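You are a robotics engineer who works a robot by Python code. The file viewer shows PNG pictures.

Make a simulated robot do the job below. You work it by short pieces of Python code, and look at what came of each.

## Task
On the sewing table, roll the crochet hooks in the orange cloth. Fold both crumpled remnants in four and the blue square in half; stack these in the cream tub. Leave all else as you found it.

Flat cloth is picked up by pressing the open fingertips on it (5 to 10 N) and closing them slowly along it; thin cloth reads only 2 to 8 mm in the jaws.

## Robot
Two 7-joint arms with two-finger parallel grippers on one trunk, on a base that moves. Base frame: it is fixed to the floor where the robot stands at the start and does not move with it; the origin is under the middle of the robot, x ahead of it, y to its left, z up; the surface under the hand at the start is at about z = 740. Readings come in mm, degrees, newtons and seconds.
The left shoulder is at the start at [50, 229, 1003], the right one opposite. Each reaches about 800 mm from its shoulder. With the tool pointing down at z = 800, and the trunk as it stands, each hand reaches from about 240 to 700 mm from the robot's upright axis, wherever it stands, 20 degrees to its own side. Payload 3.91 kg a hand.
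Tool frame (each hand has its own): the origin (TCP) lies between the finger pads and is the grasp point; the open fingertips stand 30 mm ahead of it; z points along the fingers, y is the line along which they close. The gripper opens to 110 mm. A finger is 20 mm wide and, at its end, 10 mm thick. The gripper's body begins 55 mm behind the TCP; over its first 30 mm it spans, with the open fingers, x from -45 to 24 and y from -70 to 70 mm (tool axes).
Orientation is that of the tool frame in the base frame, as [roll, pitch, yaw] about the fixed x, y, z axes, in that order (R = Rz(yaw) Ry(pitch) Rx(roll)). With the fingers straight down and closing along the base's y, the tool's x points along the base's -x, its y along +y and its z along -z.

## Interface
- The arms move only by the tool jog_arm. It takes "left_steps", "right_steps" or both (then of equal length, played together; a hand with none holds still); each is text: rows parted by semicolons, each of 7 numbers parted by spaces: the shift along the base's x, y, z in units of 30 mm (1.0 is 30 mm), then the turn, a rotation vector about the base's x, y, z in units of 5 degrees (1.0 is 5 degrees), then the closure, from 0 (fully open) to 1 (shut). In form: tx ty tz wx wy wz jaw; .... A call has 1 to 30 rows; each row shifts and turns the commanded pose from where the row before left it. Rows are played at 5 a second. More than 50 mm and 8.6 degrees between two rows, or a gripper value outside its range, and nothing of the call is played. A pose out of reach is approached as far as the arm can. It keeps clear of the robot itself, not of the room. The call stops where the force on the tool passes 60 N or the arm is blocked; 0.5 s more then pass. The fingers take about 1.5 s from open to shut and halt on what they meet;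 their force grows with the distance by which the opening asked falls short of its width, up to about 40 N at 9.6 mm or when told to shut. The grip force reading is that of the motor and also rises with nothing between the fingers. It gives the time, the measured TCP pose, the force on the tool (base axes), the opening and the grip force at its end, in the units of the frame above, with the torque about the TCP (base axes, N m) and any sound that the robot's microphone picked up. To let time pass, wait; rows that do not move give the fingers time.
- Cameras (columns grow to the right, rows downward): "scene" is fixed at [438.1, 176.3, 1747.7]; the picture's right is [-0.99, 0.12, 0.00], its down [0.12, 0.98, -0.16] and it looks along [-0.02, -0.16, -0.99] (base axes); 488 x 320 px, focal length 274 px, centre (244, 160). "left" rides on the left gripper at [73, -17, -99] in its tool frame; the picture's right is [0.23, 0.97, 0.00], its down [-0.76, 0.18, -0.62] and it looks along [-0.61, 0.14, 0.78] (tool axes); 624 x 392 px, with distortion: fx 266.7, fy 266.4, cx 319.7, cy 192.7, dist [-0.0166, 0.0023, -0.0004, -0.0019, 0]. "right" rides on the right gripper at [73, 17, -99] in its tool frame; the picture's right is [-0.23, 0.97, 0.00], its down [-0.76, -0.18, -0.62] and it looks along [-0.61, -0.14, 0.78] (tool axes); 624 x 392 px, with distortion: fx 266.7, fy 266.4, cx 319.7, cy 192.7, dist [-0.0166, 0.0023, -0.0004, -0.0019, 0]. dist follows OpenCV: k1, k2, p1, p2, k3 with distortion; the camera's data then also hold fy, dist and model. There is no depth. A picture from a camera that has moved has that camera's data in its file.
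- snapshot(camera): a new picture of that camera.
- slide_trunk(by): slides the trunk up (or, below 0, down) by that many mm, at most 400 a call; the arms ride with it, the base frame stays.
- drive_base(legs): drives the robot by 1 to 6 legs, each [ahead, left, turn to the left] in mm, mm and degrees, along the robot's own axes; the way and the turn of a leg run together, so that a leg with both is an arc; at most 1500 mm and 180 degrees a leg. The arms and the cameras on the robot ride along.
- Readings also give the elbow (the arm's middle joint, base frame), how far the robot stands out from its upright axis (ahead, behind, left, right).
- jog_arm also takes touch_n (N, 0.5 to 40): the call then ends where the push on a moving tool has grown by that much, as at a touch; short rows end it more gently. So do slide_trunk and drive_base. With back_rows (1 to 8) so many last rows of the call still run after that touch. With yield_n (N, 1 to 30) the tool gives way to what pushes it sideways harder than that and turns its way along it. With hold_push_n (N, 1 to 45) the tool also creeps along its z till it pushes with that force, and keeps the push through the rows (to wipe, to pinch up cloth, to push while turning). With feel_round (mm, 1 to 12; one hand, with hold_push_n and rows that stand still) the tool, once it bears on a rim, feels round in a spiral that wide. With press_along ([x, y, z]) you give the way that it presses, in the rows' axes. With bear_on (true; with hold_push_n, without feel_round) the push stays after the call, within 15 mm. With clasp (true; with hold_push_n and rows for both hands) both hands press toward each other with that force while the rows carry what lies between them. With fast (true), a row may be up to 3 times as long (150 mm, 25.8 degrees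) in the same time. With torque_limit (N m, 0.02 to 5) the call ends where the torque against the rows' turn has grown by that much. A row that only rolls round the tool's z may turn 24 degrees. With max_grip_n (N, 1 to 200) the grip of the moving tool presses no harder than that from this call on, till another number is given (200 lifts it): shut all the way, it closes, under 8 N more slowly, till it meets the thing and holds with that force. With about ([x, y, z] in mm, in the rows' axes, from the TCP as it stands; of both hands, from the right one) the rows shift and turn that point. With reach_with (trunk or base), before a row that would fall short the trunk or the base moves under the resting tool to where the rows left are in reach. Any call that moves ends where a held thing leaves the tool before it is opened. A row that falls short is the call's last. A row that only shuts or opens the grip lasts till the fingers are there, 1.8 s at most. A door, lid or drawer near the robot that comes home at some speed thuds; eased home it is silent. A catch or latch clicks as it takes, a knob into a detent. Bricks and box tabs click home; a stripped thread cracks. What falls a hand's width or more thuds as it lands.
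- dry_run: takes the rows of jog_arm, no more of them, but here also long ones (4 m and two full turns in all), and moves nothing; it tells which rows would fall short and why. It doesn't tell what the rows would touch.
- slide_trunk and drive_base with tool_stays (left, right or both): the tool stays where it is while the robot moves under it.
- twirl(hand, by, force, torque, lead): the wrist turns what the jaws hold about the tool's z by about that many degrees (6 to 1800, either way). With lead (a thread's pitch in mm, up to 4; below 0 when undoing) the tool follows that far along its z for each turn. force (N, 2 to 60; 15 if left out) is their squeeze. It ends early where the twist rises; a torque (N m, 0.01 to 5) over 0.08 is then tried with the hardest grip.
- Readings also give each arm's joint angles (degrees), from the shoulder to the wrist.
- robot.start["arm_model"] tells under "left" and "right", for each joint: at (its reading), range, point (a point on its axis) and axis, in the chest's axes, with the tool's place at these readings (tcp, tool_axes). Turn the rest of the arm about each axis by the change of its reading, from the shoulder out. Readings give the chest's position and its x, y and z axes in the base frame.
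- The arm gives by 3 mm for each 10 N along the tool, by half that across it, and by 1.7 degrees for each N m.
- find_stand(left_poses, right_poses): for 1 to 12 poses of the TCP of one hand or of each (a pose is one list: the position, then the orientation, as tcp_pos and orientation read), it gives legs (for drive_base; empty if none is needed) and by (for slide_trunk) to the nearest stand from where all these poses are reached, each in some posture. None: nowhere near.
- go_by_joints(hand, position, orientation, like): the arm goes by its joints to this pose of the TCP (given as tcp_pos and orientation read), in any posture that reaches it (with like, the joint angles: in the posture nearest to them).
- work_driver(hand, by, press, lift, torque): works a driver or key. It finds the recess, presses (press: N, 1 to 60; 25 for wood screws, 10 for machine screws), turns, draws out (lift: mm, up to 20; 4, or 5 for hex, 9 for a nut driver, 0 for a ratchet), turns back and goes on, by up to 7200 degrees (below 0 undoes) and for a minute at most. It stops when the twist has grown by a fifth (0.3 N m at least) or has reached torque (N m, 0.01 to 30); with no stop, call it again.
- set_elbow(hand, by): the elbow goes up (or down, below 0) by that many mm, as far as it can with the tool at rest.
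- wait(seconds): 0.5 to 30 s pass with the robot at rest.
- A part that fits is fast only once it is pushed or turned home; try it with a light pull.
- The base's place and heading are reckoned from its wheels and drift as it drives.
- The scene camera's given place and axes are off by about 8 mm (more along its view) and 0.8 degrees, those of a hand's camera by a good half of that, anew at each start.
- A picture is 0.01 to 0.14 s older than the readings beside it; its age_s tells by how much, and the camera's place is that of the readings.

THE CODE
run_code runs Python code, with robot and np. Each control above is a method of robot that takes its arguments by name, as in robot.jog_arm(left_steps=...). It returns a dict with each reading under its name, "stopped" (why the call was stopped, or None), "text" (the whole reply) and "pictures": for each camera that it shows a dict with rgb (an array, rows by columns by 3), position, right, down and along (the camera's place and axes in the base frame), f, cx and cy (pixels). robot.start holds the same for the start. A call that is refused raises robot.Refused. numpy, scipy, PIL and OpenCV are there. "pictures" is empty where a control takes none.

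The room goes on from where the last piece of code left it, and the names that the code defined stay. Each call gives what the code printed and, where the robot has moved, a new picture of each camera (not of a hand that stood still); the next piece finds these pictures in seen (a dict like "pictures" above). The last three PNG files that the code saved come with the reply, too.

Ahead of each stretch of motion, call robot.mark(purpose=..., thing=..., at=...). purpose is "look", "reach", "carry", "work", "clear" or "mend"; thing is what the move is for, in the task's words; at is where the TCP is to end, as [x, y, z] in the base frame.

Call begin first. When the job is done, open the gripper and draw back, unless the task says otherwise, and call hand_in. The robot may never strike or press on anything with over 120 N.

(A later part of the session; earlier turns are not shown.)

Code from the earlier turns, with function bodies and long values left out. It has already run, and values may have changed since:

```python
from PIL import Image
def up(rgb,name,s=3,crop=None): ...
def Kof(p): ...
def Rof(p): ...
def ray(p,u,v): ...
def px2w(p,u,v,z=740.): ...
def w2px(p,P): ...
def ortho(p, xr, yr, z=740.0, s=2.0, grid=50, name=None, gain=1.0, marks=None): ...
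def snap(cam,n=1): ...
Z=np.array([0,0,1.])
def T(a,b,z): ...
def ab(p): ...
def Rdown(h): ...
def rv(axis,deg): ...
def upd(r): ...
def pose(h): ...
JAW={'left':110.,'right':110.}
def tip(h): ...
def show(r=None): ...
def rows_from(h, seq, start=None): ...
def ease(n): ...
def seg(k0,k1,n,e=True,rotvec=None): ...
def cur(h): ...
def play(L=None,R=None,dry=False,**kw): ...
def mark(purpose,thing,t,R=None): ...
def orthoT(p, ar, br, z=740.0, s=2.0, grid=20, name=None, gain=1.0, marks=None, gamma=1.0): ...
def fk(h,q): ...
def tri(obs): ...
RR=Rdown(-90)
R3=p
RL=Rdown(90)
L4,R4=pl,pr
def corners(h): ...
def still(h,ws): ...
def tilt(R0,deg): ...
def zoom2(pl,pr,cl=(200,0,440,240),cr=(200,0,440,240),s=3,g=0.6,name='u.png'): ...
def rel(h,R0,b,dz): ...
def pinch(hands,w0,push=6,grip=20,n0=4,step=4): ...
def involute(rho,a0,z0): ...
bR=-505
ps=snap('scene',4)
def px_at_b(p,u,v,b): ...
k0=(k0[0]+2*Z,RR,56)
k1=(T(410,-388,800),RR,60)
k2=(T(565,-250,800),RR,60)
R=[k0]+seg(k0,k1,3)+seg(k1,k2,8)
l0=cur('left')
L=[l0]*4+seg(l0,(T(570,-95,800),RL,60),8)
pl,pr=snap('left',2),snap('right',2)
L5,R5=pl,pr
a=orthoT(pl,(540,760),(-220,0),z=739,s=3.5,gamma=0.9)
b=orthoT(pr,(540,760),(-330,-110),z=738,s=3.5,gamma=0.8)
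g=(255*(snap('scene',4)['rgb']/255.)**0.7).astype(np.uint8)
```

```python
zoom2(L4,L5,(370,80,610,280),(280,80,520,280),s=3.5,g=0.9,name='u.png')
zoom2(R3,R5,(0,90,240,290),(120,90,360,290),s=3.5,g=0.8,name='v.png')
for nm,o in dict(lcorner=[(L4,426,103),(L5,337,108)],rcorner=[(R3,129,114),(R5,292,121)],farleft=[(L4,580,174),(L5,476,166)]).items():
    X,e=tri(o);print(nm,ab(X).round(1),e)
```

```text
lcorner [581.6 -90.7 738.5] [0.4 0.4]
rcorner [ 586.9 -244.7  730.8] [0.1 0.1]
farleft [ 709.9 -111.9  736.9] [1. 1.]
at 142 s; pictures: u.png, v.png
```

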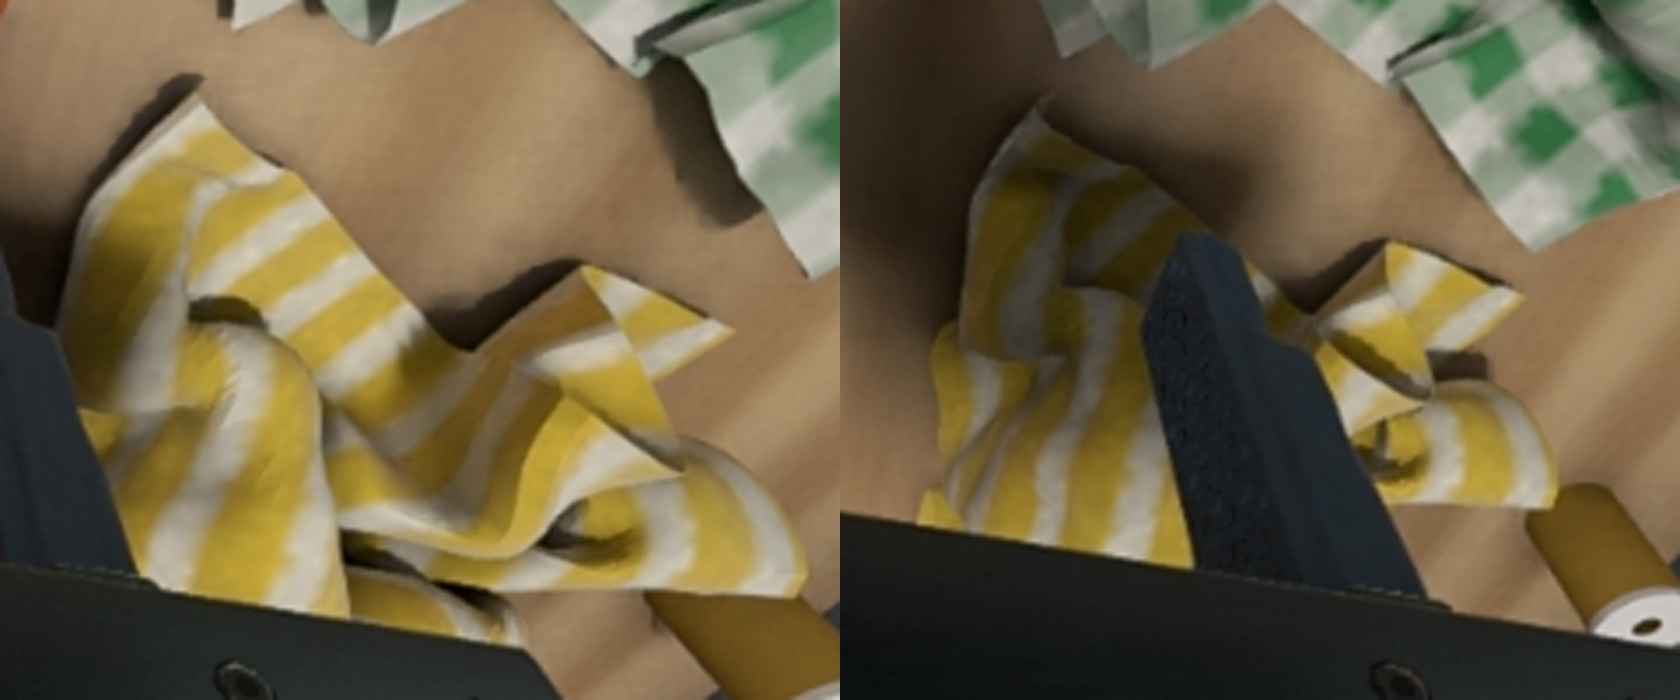

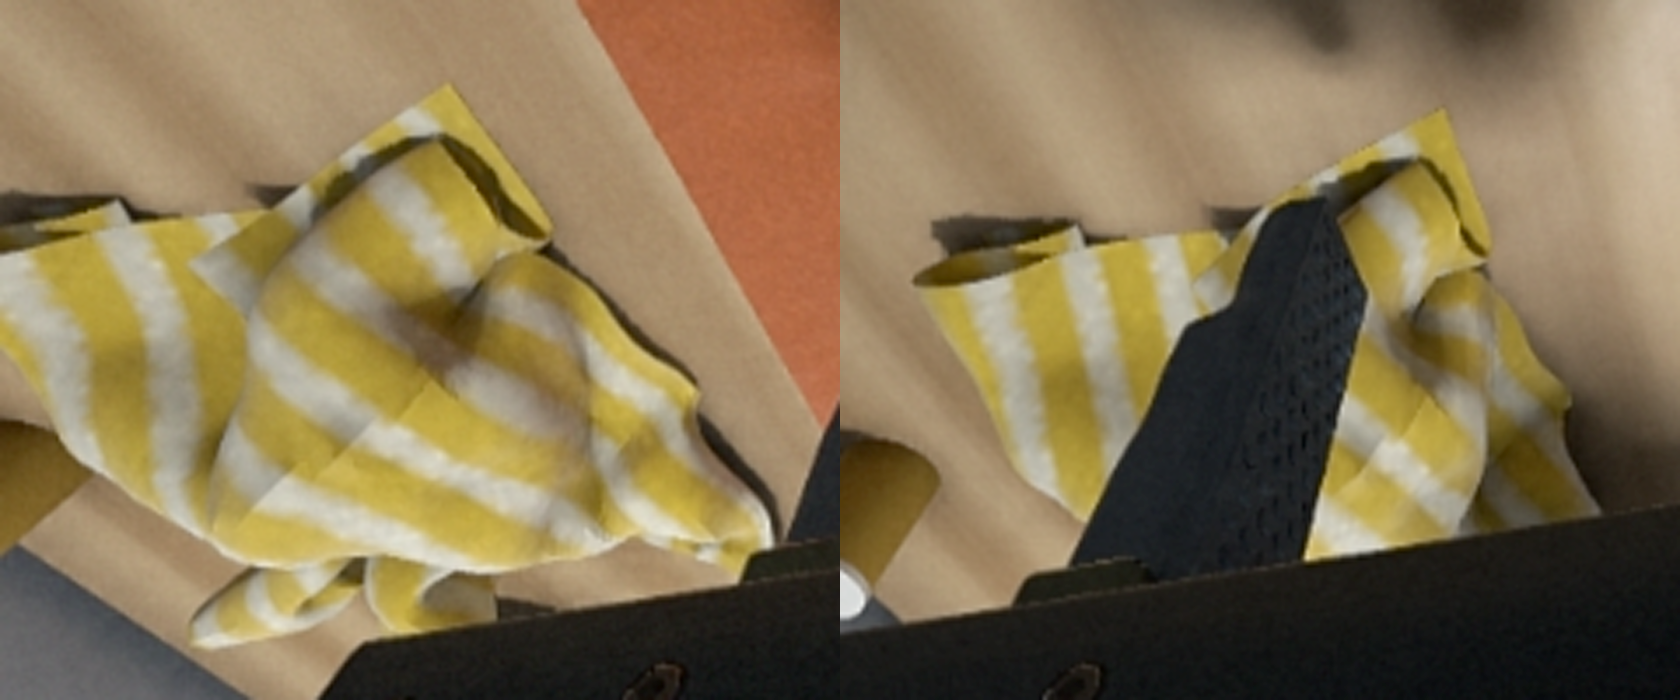

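```python
RLy=Rdown(80); RRt=tilt(RR,8)
l1=(T(597,-111,765),RLy,33); l2=(T(598,-112,743),RLy,33)
L=seg(cur('left'),l1,3)+seg(l1,l2,4)
r1=(T(598,-258,760),RRt,0); r2=(T(600,-256,742),RRt,0); r3=(T(600,-245,740.5),RRt,0)
R=seg(cur('right'),r1,3)+seg(r1,r2,2)+seg(r2,r3,2)
d=play(L=L,R=R,dry=True)
if 'every row' in d['text']:
    r=play(L=L,R=R); show()
    r=upd(robot.jog_arm(left_steps=still('left',[33]*5),right_steps=still('right',[0]*5),hold_push_n=5)); show(r)
    zoom2(snap('left'),snap('right'),(220,40,440,240),(200,40,420,240),s=3.5,g=0.7)
```

```text
every row is in reach
left tip(a,b,z) [ 597.6 -111.7  742.9] zdir [ 0.01 -0.   -1.  ] xdir [0.18 0.98 0.  ] w 32.5 gf 0.1 F [0.3, -0.3, 0.1] q [86, 3, -91, 42, 88, -86, -45]
right tip(a,b,z) [ 600.1 -245.6  740.4] zdir [ 0.14  0.   -0.99] xdir [ 0. -1. -0.] w 25.5 gf 0.0 F [-0.3, 0.6, -0.2] q [92, 6, -108, 42, -78, 72, 110]
t 144.2 chest [0.1, 0.1, 1001.3] base [2.6, 0.6, -0.1]
left tip(a,b,z) [ 597.5 -111.7  738.5] zdir [ 0.01 -0.   -1.  ] xdir [ 0.17  0.98 -0.  ] w 32.2 gf 0.0 F [0.1, 0.3, 4.8] q [86, 3, -91, 42, 88, -86, -46]
right tip(a,b,z) [ 600.  -245.1  738.7] zdir [ 0.14  0.01 -0.99] xdir [ 0.   -1.   -0.01] w 0.0 gf 15.1 F [-0.2, 0.3, 4.2] q [92, 6, -108, 42, -78, 72, 110]
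t 145.6 chest [-0.6, 0.1, 1001.3] base [2.6, 0.6, -0.1]
at 146 s; pictures: scene, right, left, u.png
```

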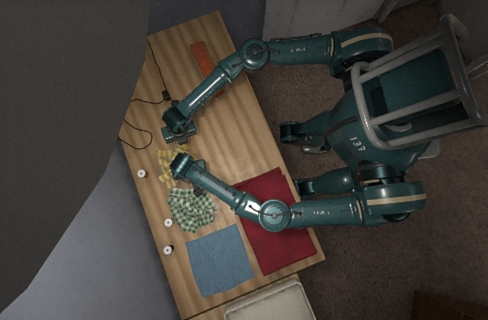

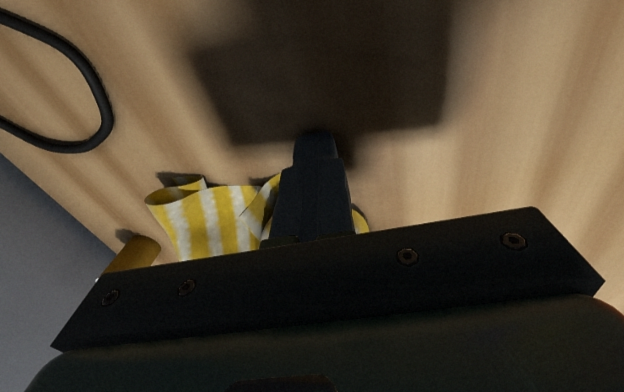

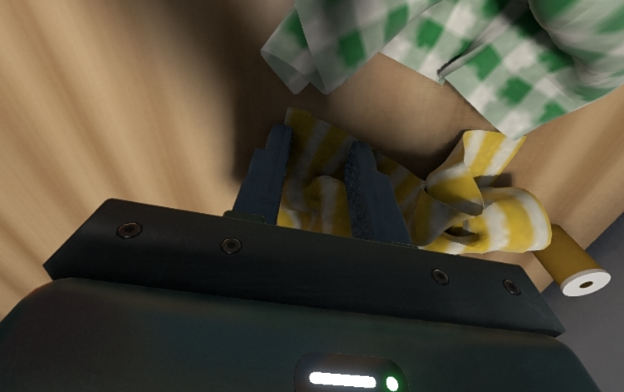

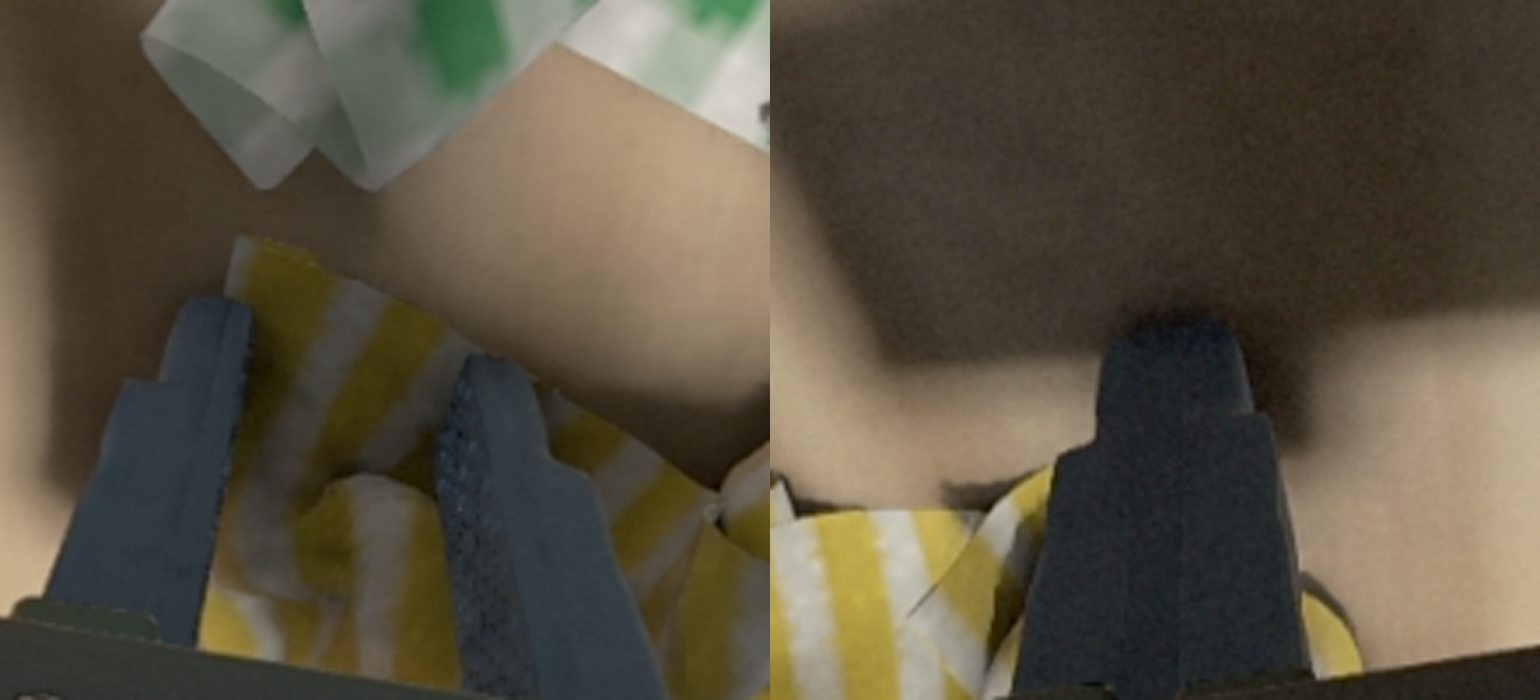

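```python
mark('work','spread the yellow remnant',T(572,-290,738))
ws=[29,25,21,17,13,10,0,0]
dv=(T(572,-292,0)-T(600,-245,0))/8/30
rs='; '.join('%.4f %.4f 0 0 0 0 1'%(dv[0],dv[1]) for i in range(8))
r=upd(robot.jog_arm(left_steps=still('left',ws),right_steps=rs,hold_push_n=5,max_grip_n=15)); JAW['left']=0; show(r)
zoom2(snap('left'),snap('right'),(220,40,440,240),(200,40,420,240),s=3.5,g=0.7)
```

```text
left tip(a,b,z) [ 597.7 -111.7  738.5] zdir [ 0.01 -0.   -1.  ] xdir [0.17 0.98 0.  ] w 7.5 gf 14.1 F [0.6, -0.3, 5.6] q [86, 3, -91, 42, 88, -86, -46]
right tip(a,b,z) [ 573.5 -292.   738.2] zdir [ 0.14  0.01 -0.99] xdir [ 0.   -1.   -0.01] w 0.0 gf 14.8 F [0.5, 1.8, 5.6] q [94, 16, -108, 55, -80, 70, 112]
t 147.6 chest [-0.7, 0.2, 1001.2] base [2.6, 0.6, -0.1]
at 148 s; pictures: scene, right, left, u.png
```

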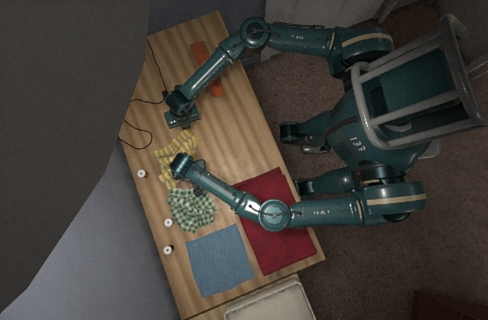

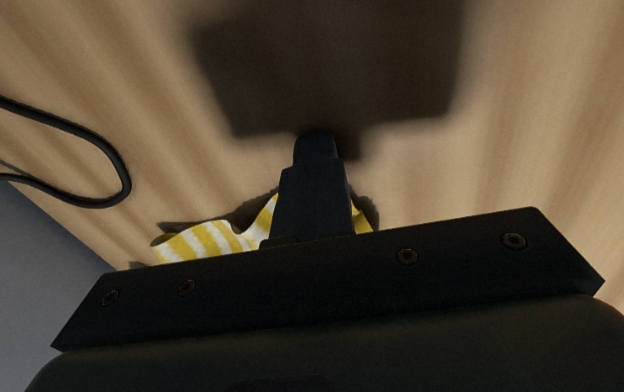

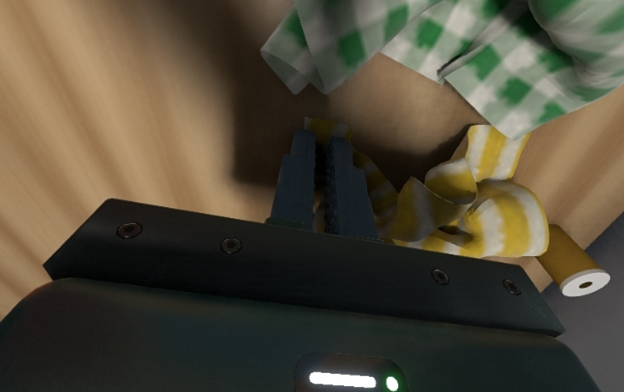

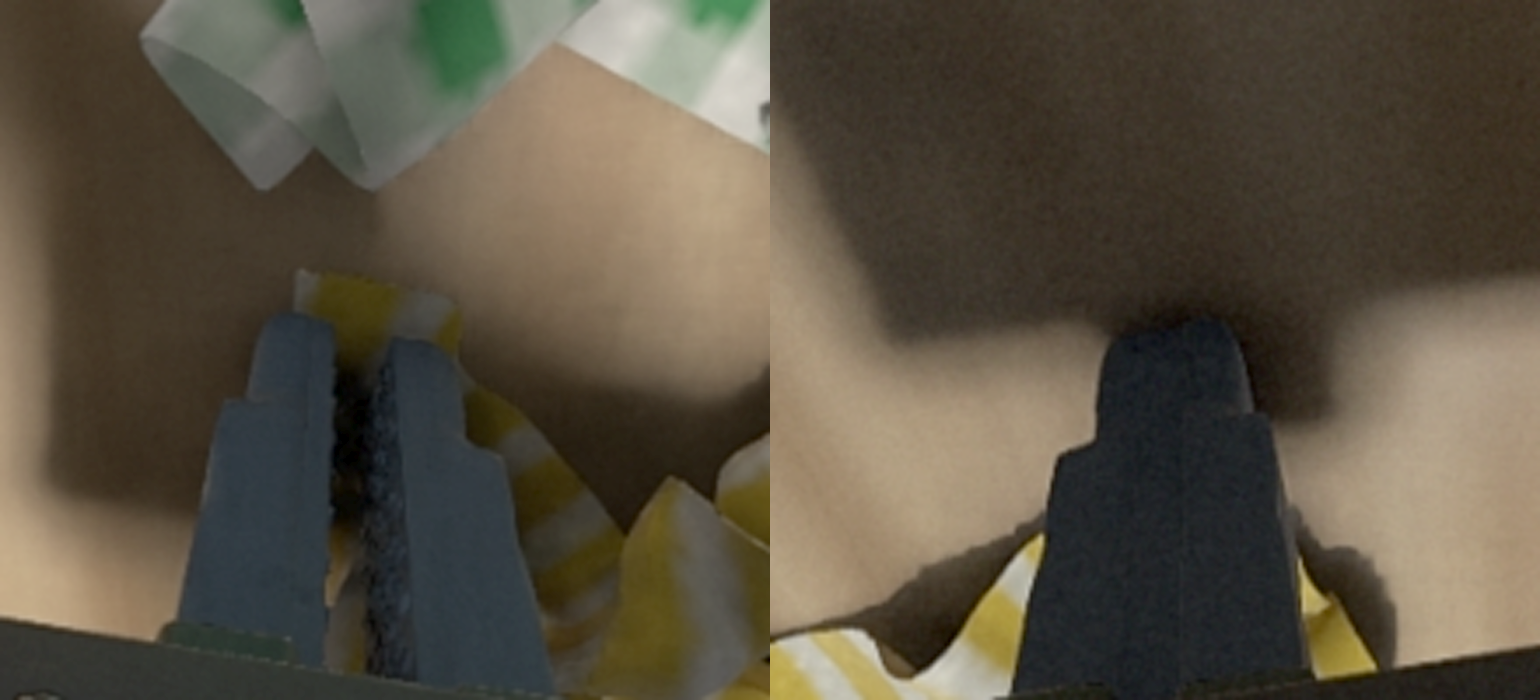

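```python
mark('reach','right near corner of the yellow remnant',T(582,-277,738))
k0=cur('right'); k1=(T(574,-292,752),tilt(RR,5),12); k2=(T(578,-285,770),RR,32)
r=play(R=[k1]+seg(k1,k2,2)+[k2]); show()
pr=snap('right',2)
orthoT(pr,(520,760),(-340,-160),z=733,s=4,gamma=0.8,name='r.png')
orthoT(snap('scene',4),(520,760),(-340,-60),z=742,s=3,name='s.png',gamma=0.8);
```

```text
left tip(a,b,z) [ 597.7 -111.9  738.5] zdir [ 0.01 -0.   -1.  ] xdir [0.17 0.98 0.  ] w 7.5 gf 14.0 F [-0.1, 0.2, 5.6] q [86, 3, -91, 42, 88, -86, -46]
right tip(a,b,z) [ 577.2 -285.4  767.1] zdir [-0. -0. -1.] xdir [-0. -1.  0.] w 32.2 gf 0.1 F [0.2, 0.3, -0.3] q [94, 6, -107, 36, -75, 84, 103]
t 148.7 chest [-0.3, -0.0, 1001.2] base [2.6, 0.6, -0.1]
at 149 s; pictures: scene, right, r.png, s.png
```

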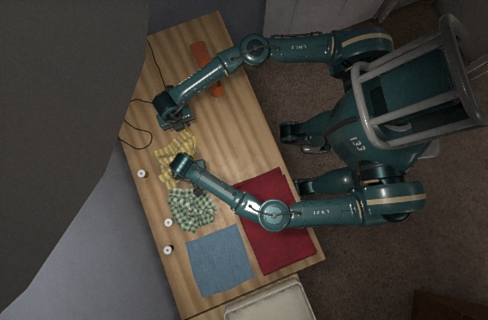

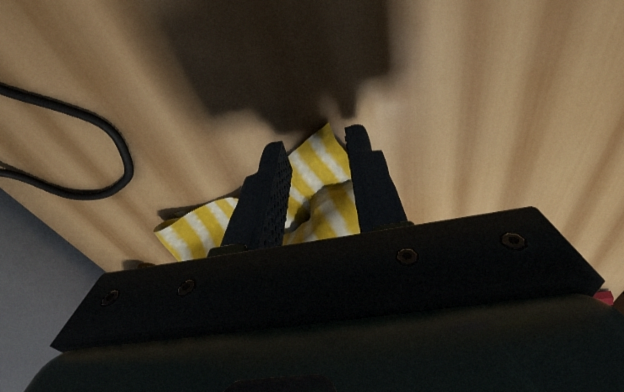

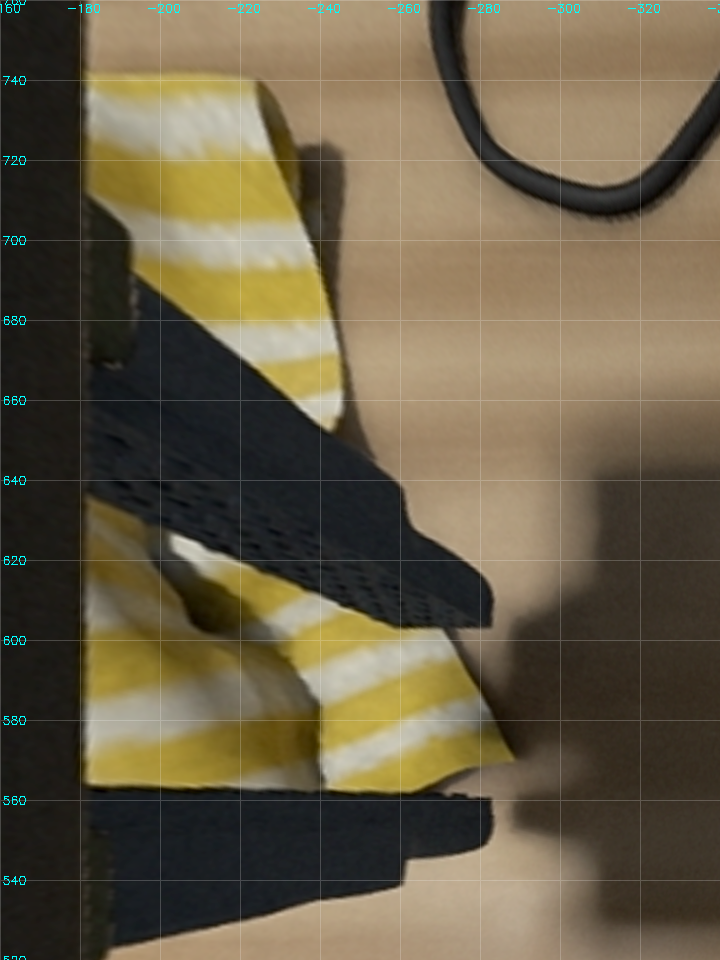

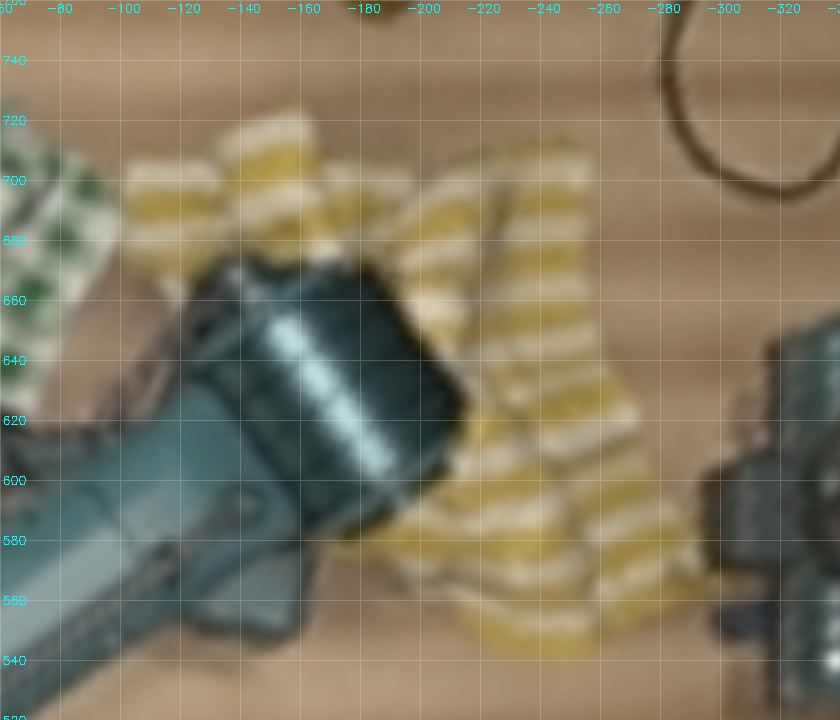

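```python
RRy=Rdown(-65)
k1=(T(582,-267,742),RRy,30)
R=seg(cur('right'),k1,5)
d=play(R=R,dry=True)
r=play(R=R)
r=pinch(['right'],30,grip=15)
zoom2(snap('left'),snap('right'),(220,40,440,240),(200,40,420,240),s=3.5,g=0.7)
```

```text
every row is in reach
pressed {'right': 8.4} {'right': array([ 582.5, -267.4,  738.7])}
left tip(a,b,z) [ 597.7 -111.8  738.5] zdir [ 0.01 -0.   -1.  ] xdir [0.17 0.99 0.  ] w 7.5 gf 14.3 F [0.5, -0.1, 5.0] q [86, 3, -91, 42, 88, -86, -46]
right tip(a,b,z) [ 582.7 -267.4  738.8] zdir [ 0.  0. -1.] xdir [ 0.43 -0.9   0.  ] w 7.8 gf 13.8 F [-0.6, -0.3, 5.9] q [90, 3, -106, 31, -76, 82, 77]
t 154.1 chest [-0.8, 0.1, 1001.2] base [2.6, 0.6, -0.1]
at 154 s; pictures: scene, right, u.png
```

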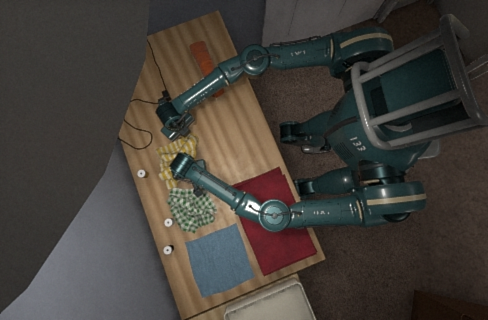

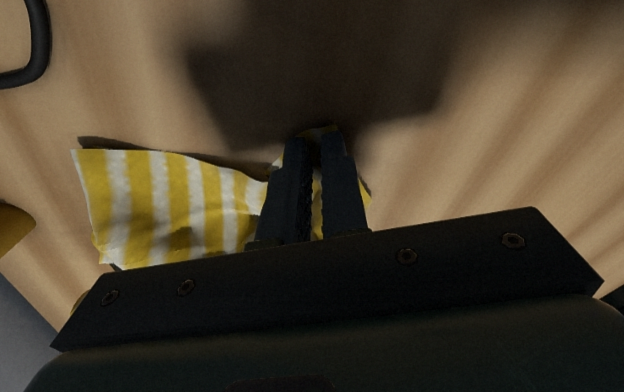

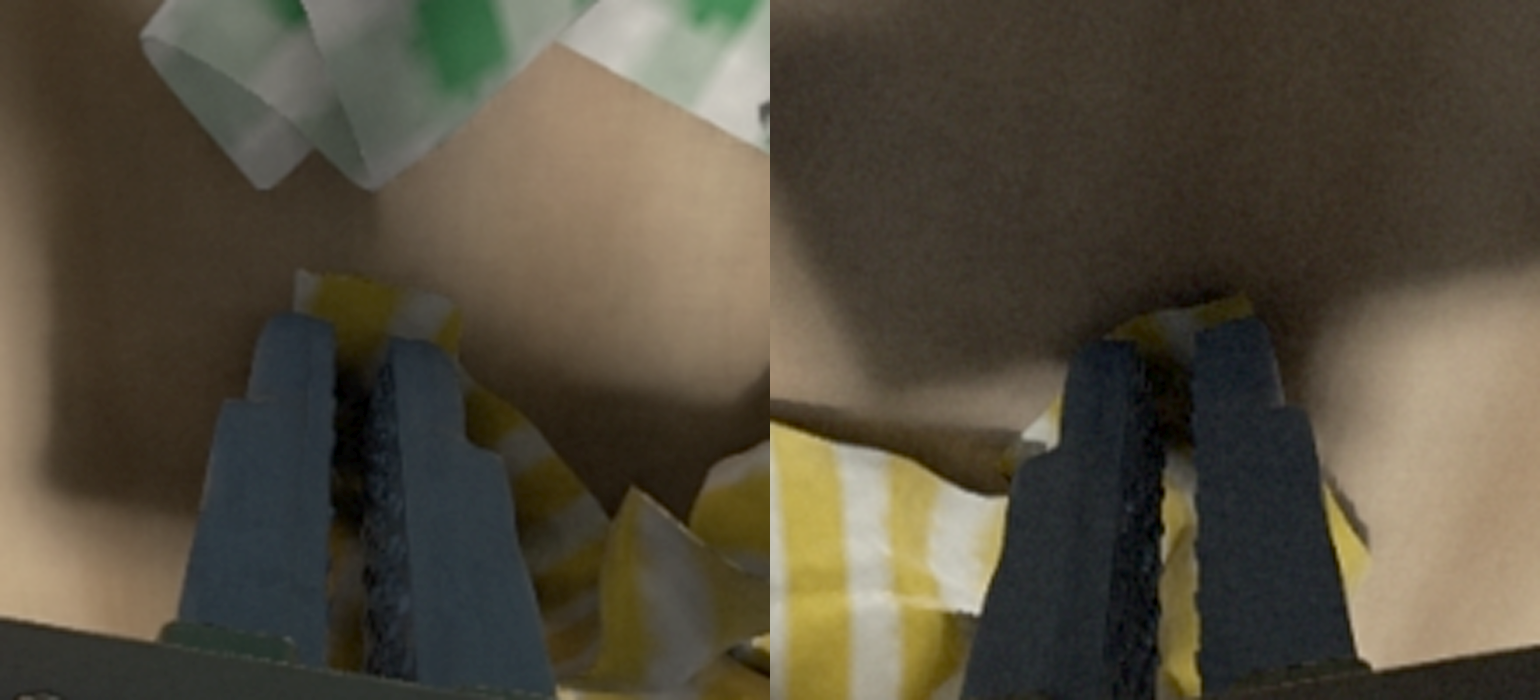

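```python
mark('work','lift and spread the yellow remnant',T(430,-272,960))
def two(keys,ns):
    # keys: list of (left key, right key)
    L=[];R=[];l0,r0=cur('left'),cur('right')
    for (l1,r1),n,e in [(k,n[0],n[1]) for k,n in zip(keys,ns)]:
        L+=seg(l0,l1,n,e=e);R+=seg(r0,r1,n,e=e);l0,r0=l1,r1
    return L,R
L,R=two([((T(585,-110,770),Rdown(83),0),(T(575,-270,770),Rdown(-72),0)),
         ((T(520,-104,870),RL,0),(T(520,-276,870),RR,0)),
         ((T(440,-98,965),tilt(RL,15),0),(T(440,-282,965),tilt(RR,15),0))],[(3,True),(4,False),(6,True)])
d=play(L=L,R=R,dry=True)
if 'every row' in d['text']:
    r=play(L=L,R=R,max_grip_n=25); show()
    g=(255*(snap('scene',4)['rgb']/255.)**0.7).astype(np.uint8); up(g,'s.png',7,(140,60,300,220))
```

```text
every row is in reach
left tip(a,b,z) [439.6 -97.3 962.5] zdir [ 0.25 -0.   -0.97] xdir [ 0.  1. -0.] w 1.7 gf 23.1 F [0.0, -0.4, -0.2] q [112, 16, -84, 94, 98, -101, 3]
right tip(a,b,z) [ 439.7 -282.4  960.6] zdir [ 0.26 -0.   -0.97] xdir [-0. -1.  0.] w 1.7 gf 24.5 F [0.0, 0.4, -0.4] q [121, 39, -100, 97, -75, 86, 132]
t 157.2 chest [0.1, 0.0, 1002.0] base [2.6, 0.6, -0.1]
at 159 s; pictures: scene, right, left, s.png
```

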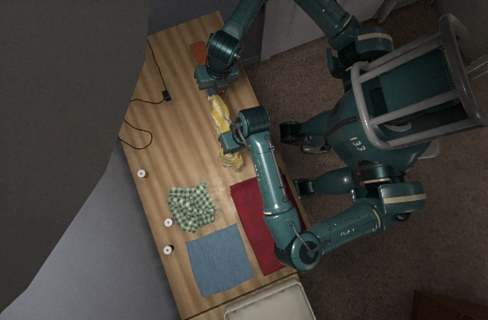

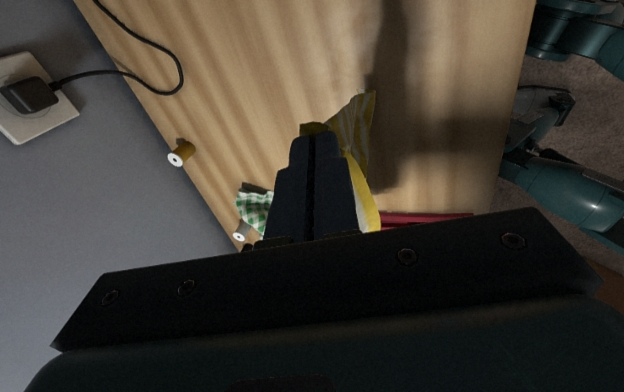

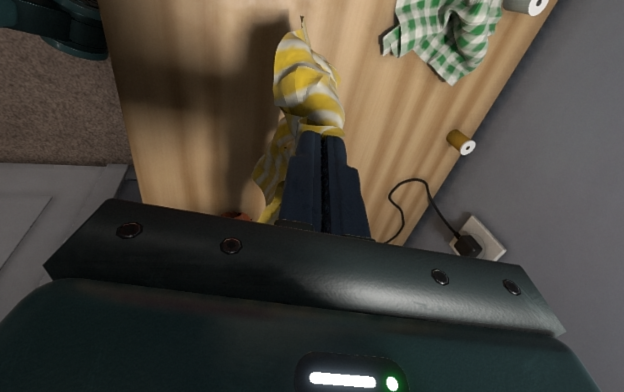

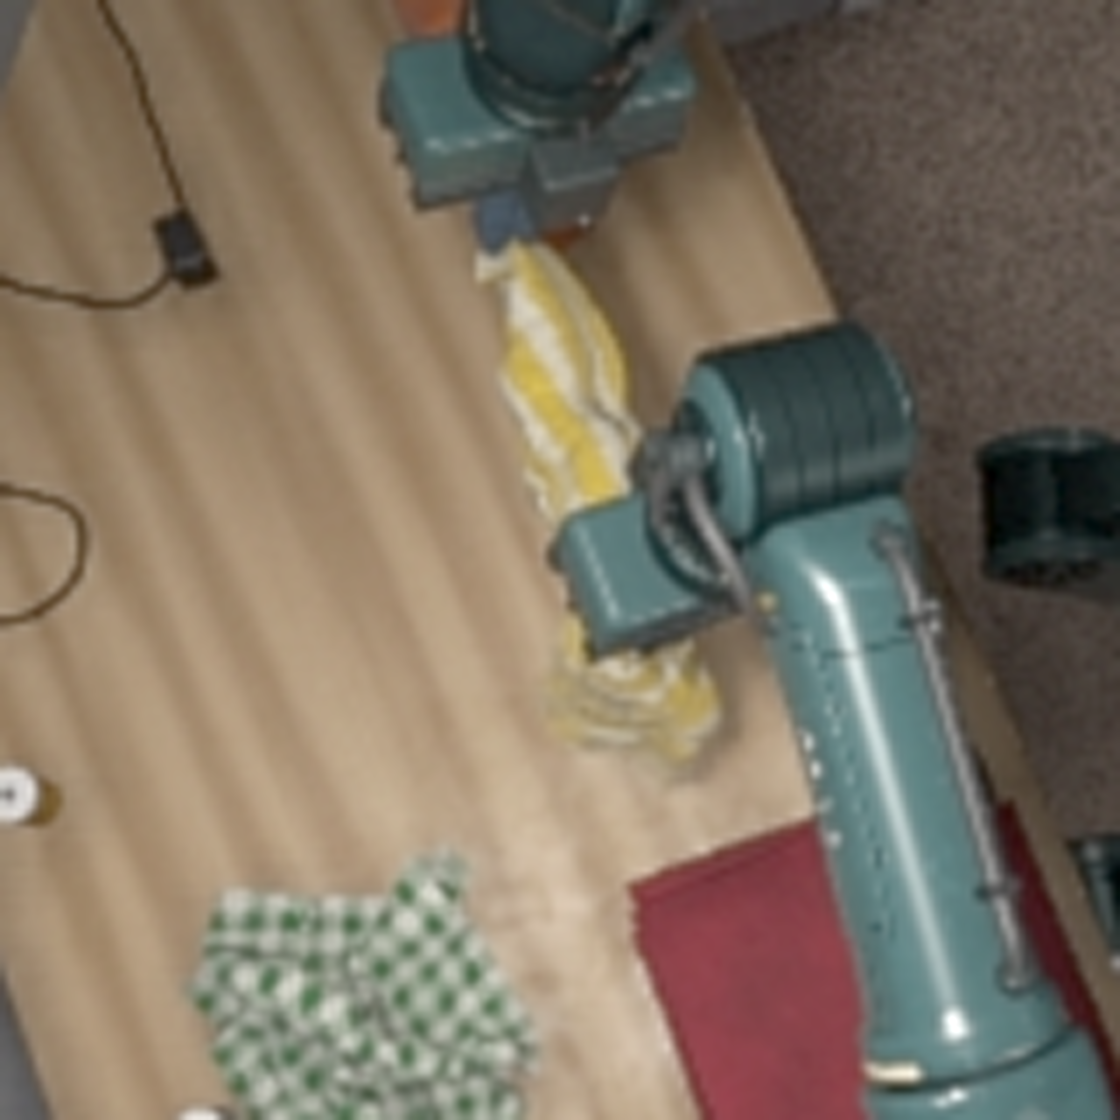

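```python
zoom2(snap('left'),snap('right'),(220,0,400,230),(260,40,440,270),s=4,g=0.7,name='v.png')
L,R=two([((T(440,-90,966),tilt(RL,15),0),(T(440,-290,965),tilt(RR,15),0))],[(4,False)])
r=play(L=L,R=R,touch_n=2); show()
zoom2(snap('left'),snap('right'),(220,0,400,230),(260,40,440,270),s=4,g=0.7)
g=(255*(snap('scene',4)['rgb']/255.)**0.7).astype(np.uint8); up(g,'s.png',9,(180,70,280,190))
```

```text
left tip(a,b,z) [439.9 -90.7 965.6] zdir [ 0.26  0.   -0.97] xdir [-0.01  1.    0.  ] w 1.7 gf 23.1 F [0.3, -1.0, 0.3] q [112, 17, -84, 95, 97, -101, 4]
right tip(a,b,z) [ 439.8 -288.9  964.9] zdir [ 0.26  0.01 -0.97] xdir [-0.   -1.   -0.01] w 1.7 gf 24.1 F [-0.2, 1.3, -0.4] q [121, 40, -99, 96, -75, 87, 130]
t 160.0 chest [-0.1, 0.0, 1002.0] base [2.6, 0.6, -0.1]
at 161 s; pictures: scene, right, left, v.png, u.png, s.png
```

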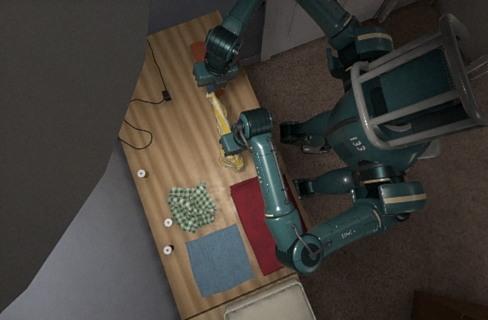

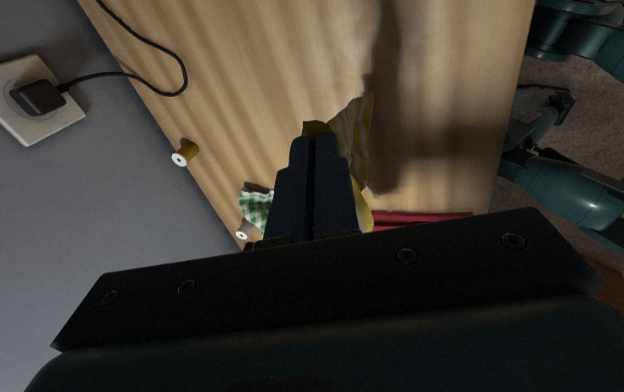

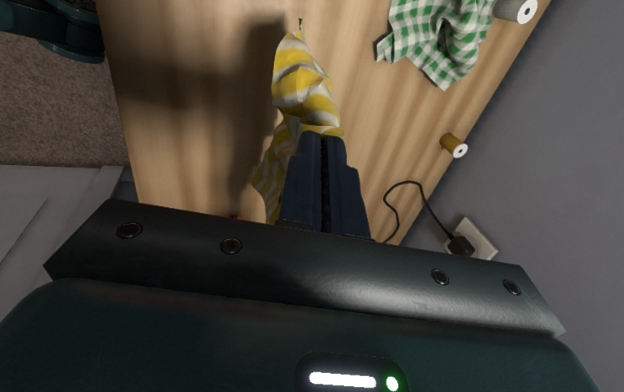

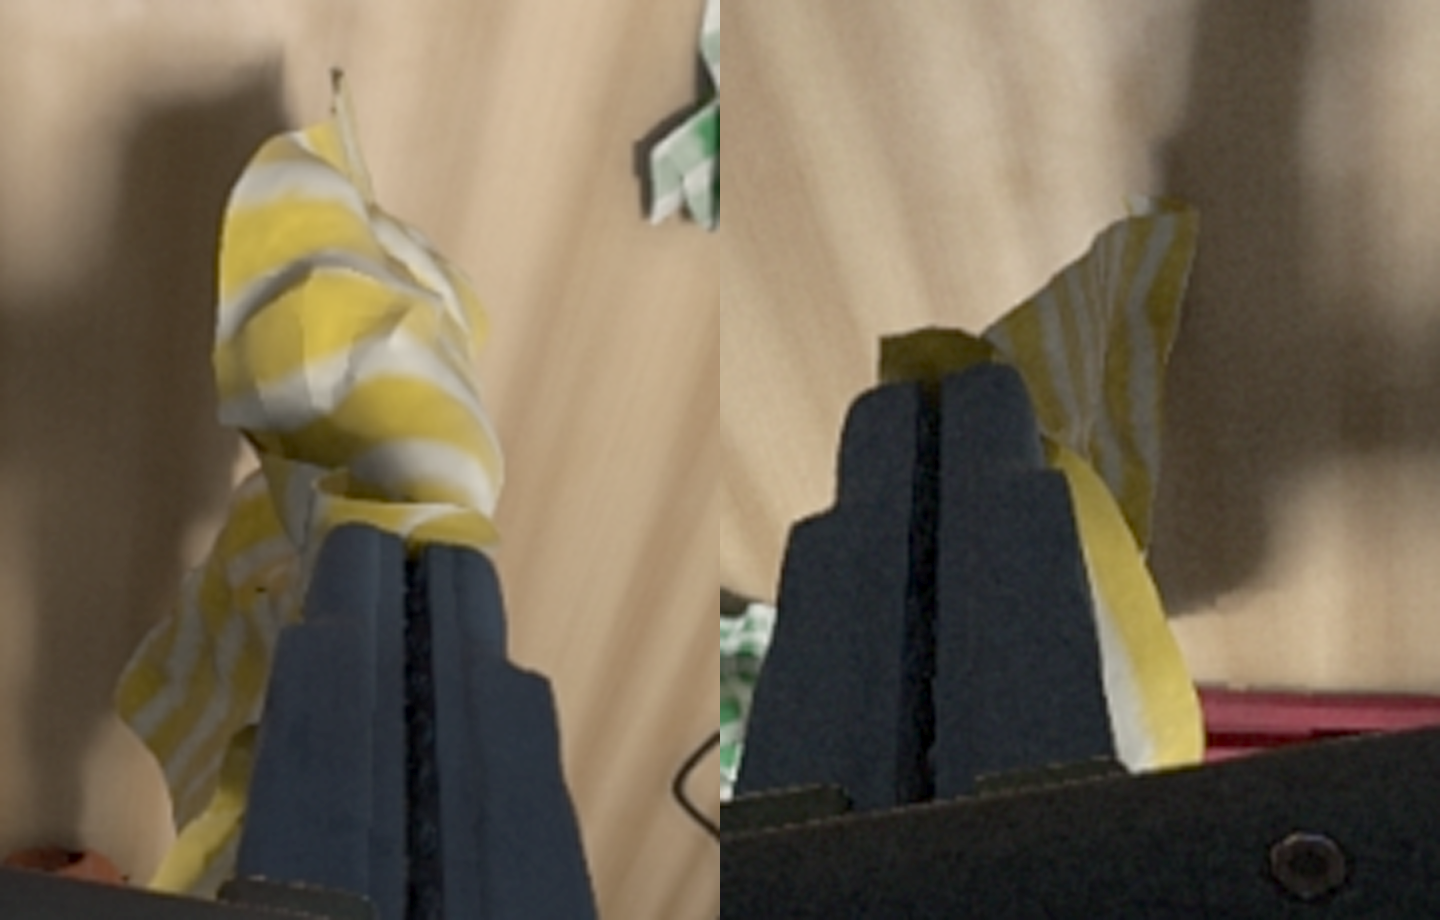

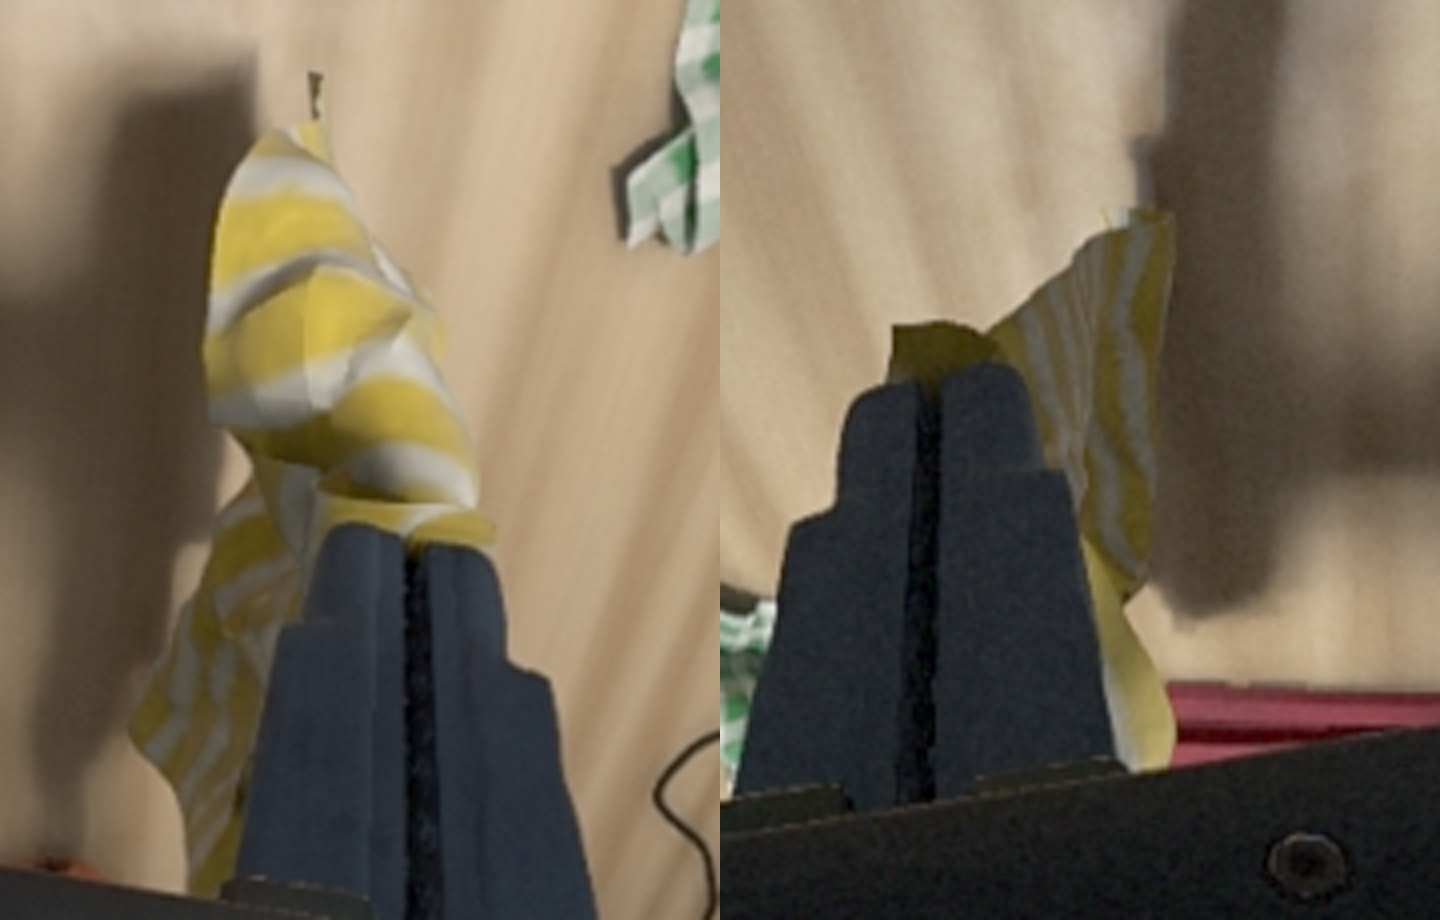

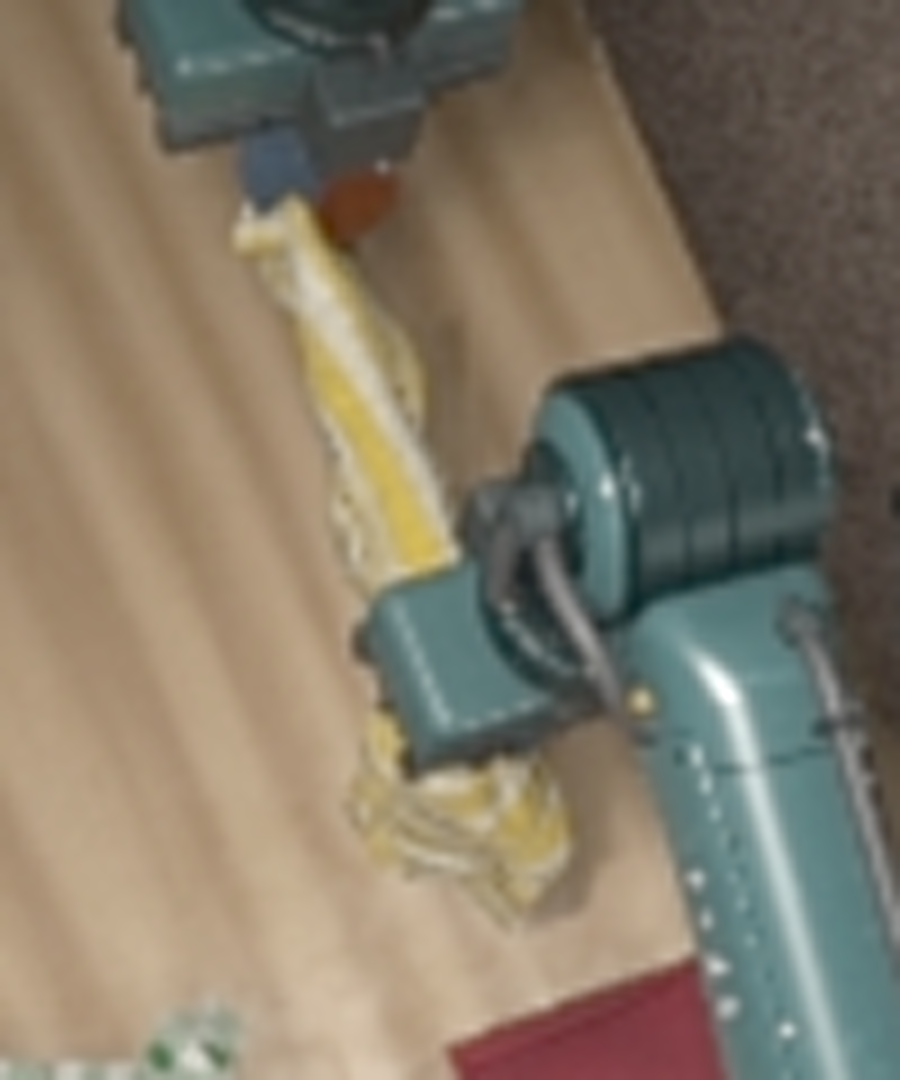

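```python
mark('work','lay the yellow remnant flat',T(545,-289,790))
bl,br=-92,-288
L,R=two([((T(330,bl,962),tilt(RL,8),0),(T(330,br,961),tilt(RR,8),0)),
         ((T(345,bl,925),tilt(RL,6),0),(T(345,br,924),tilt(RR,6),0)),
         ((T(470,bl,820),tilt(RL,0),0),(T(470,br,819),tilt(RR,0),0)),
         ((T(545,bl,790),tilt(RL,0),0),(T(545,br,789),tilt(RR,0),0))],[(5,True),(2,False),(7,False),(4,True)])
d=play(L=L,R=R,dry=True)
if 'every row' in d['text']:
    r=play(L=L,R=R); show()
    def look(ar=(280,600),brr=(-350,-30),s=2.6,n=2):
        global pl,pr,ps
        pl,pr,ps=snap('left',n),snap('right',n),snap('scene',3)
        a=orthoT(pl,ar,brr,z=739,s=s,gamma=0.8); b=orthoT(pr,ar,brr,z=734,s=s,gamma=0.7)
        Image.fromarray(np.hstack([a,b])).save('g.png')
        orthoT(ps,ar,brr,z=740,s=s,name='s.png',gamma=0.8)
    look()
```

```text
every row is in reach
left tip(a,b,z) [545.6 -91.6 789.5] zdir [ 0. -0. -1.] xdir [ 0.  1. -0.] w 1.7 gf 22.6 F [0.3, -0.5, 0.2] q [93, 14, -94, 68, 94, -88, -21]
right tip(a,b,z) [ 545.5 -289.1  789. ] zdir [ 0.   -0.01 -1.  ] xdir [ 0.   -1.    0.01] w 1.7 gf 24.1 F [-0.2, 0.5, -0.5] q [98, 16, -107, 55, -75, 83, 111]
t 164.7 chest [-0.0, 0.1, 1000.8] base [2.6, 0.6, -0.1]
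at 165 s; pictures: scene, right, left, g.png, s.png
```

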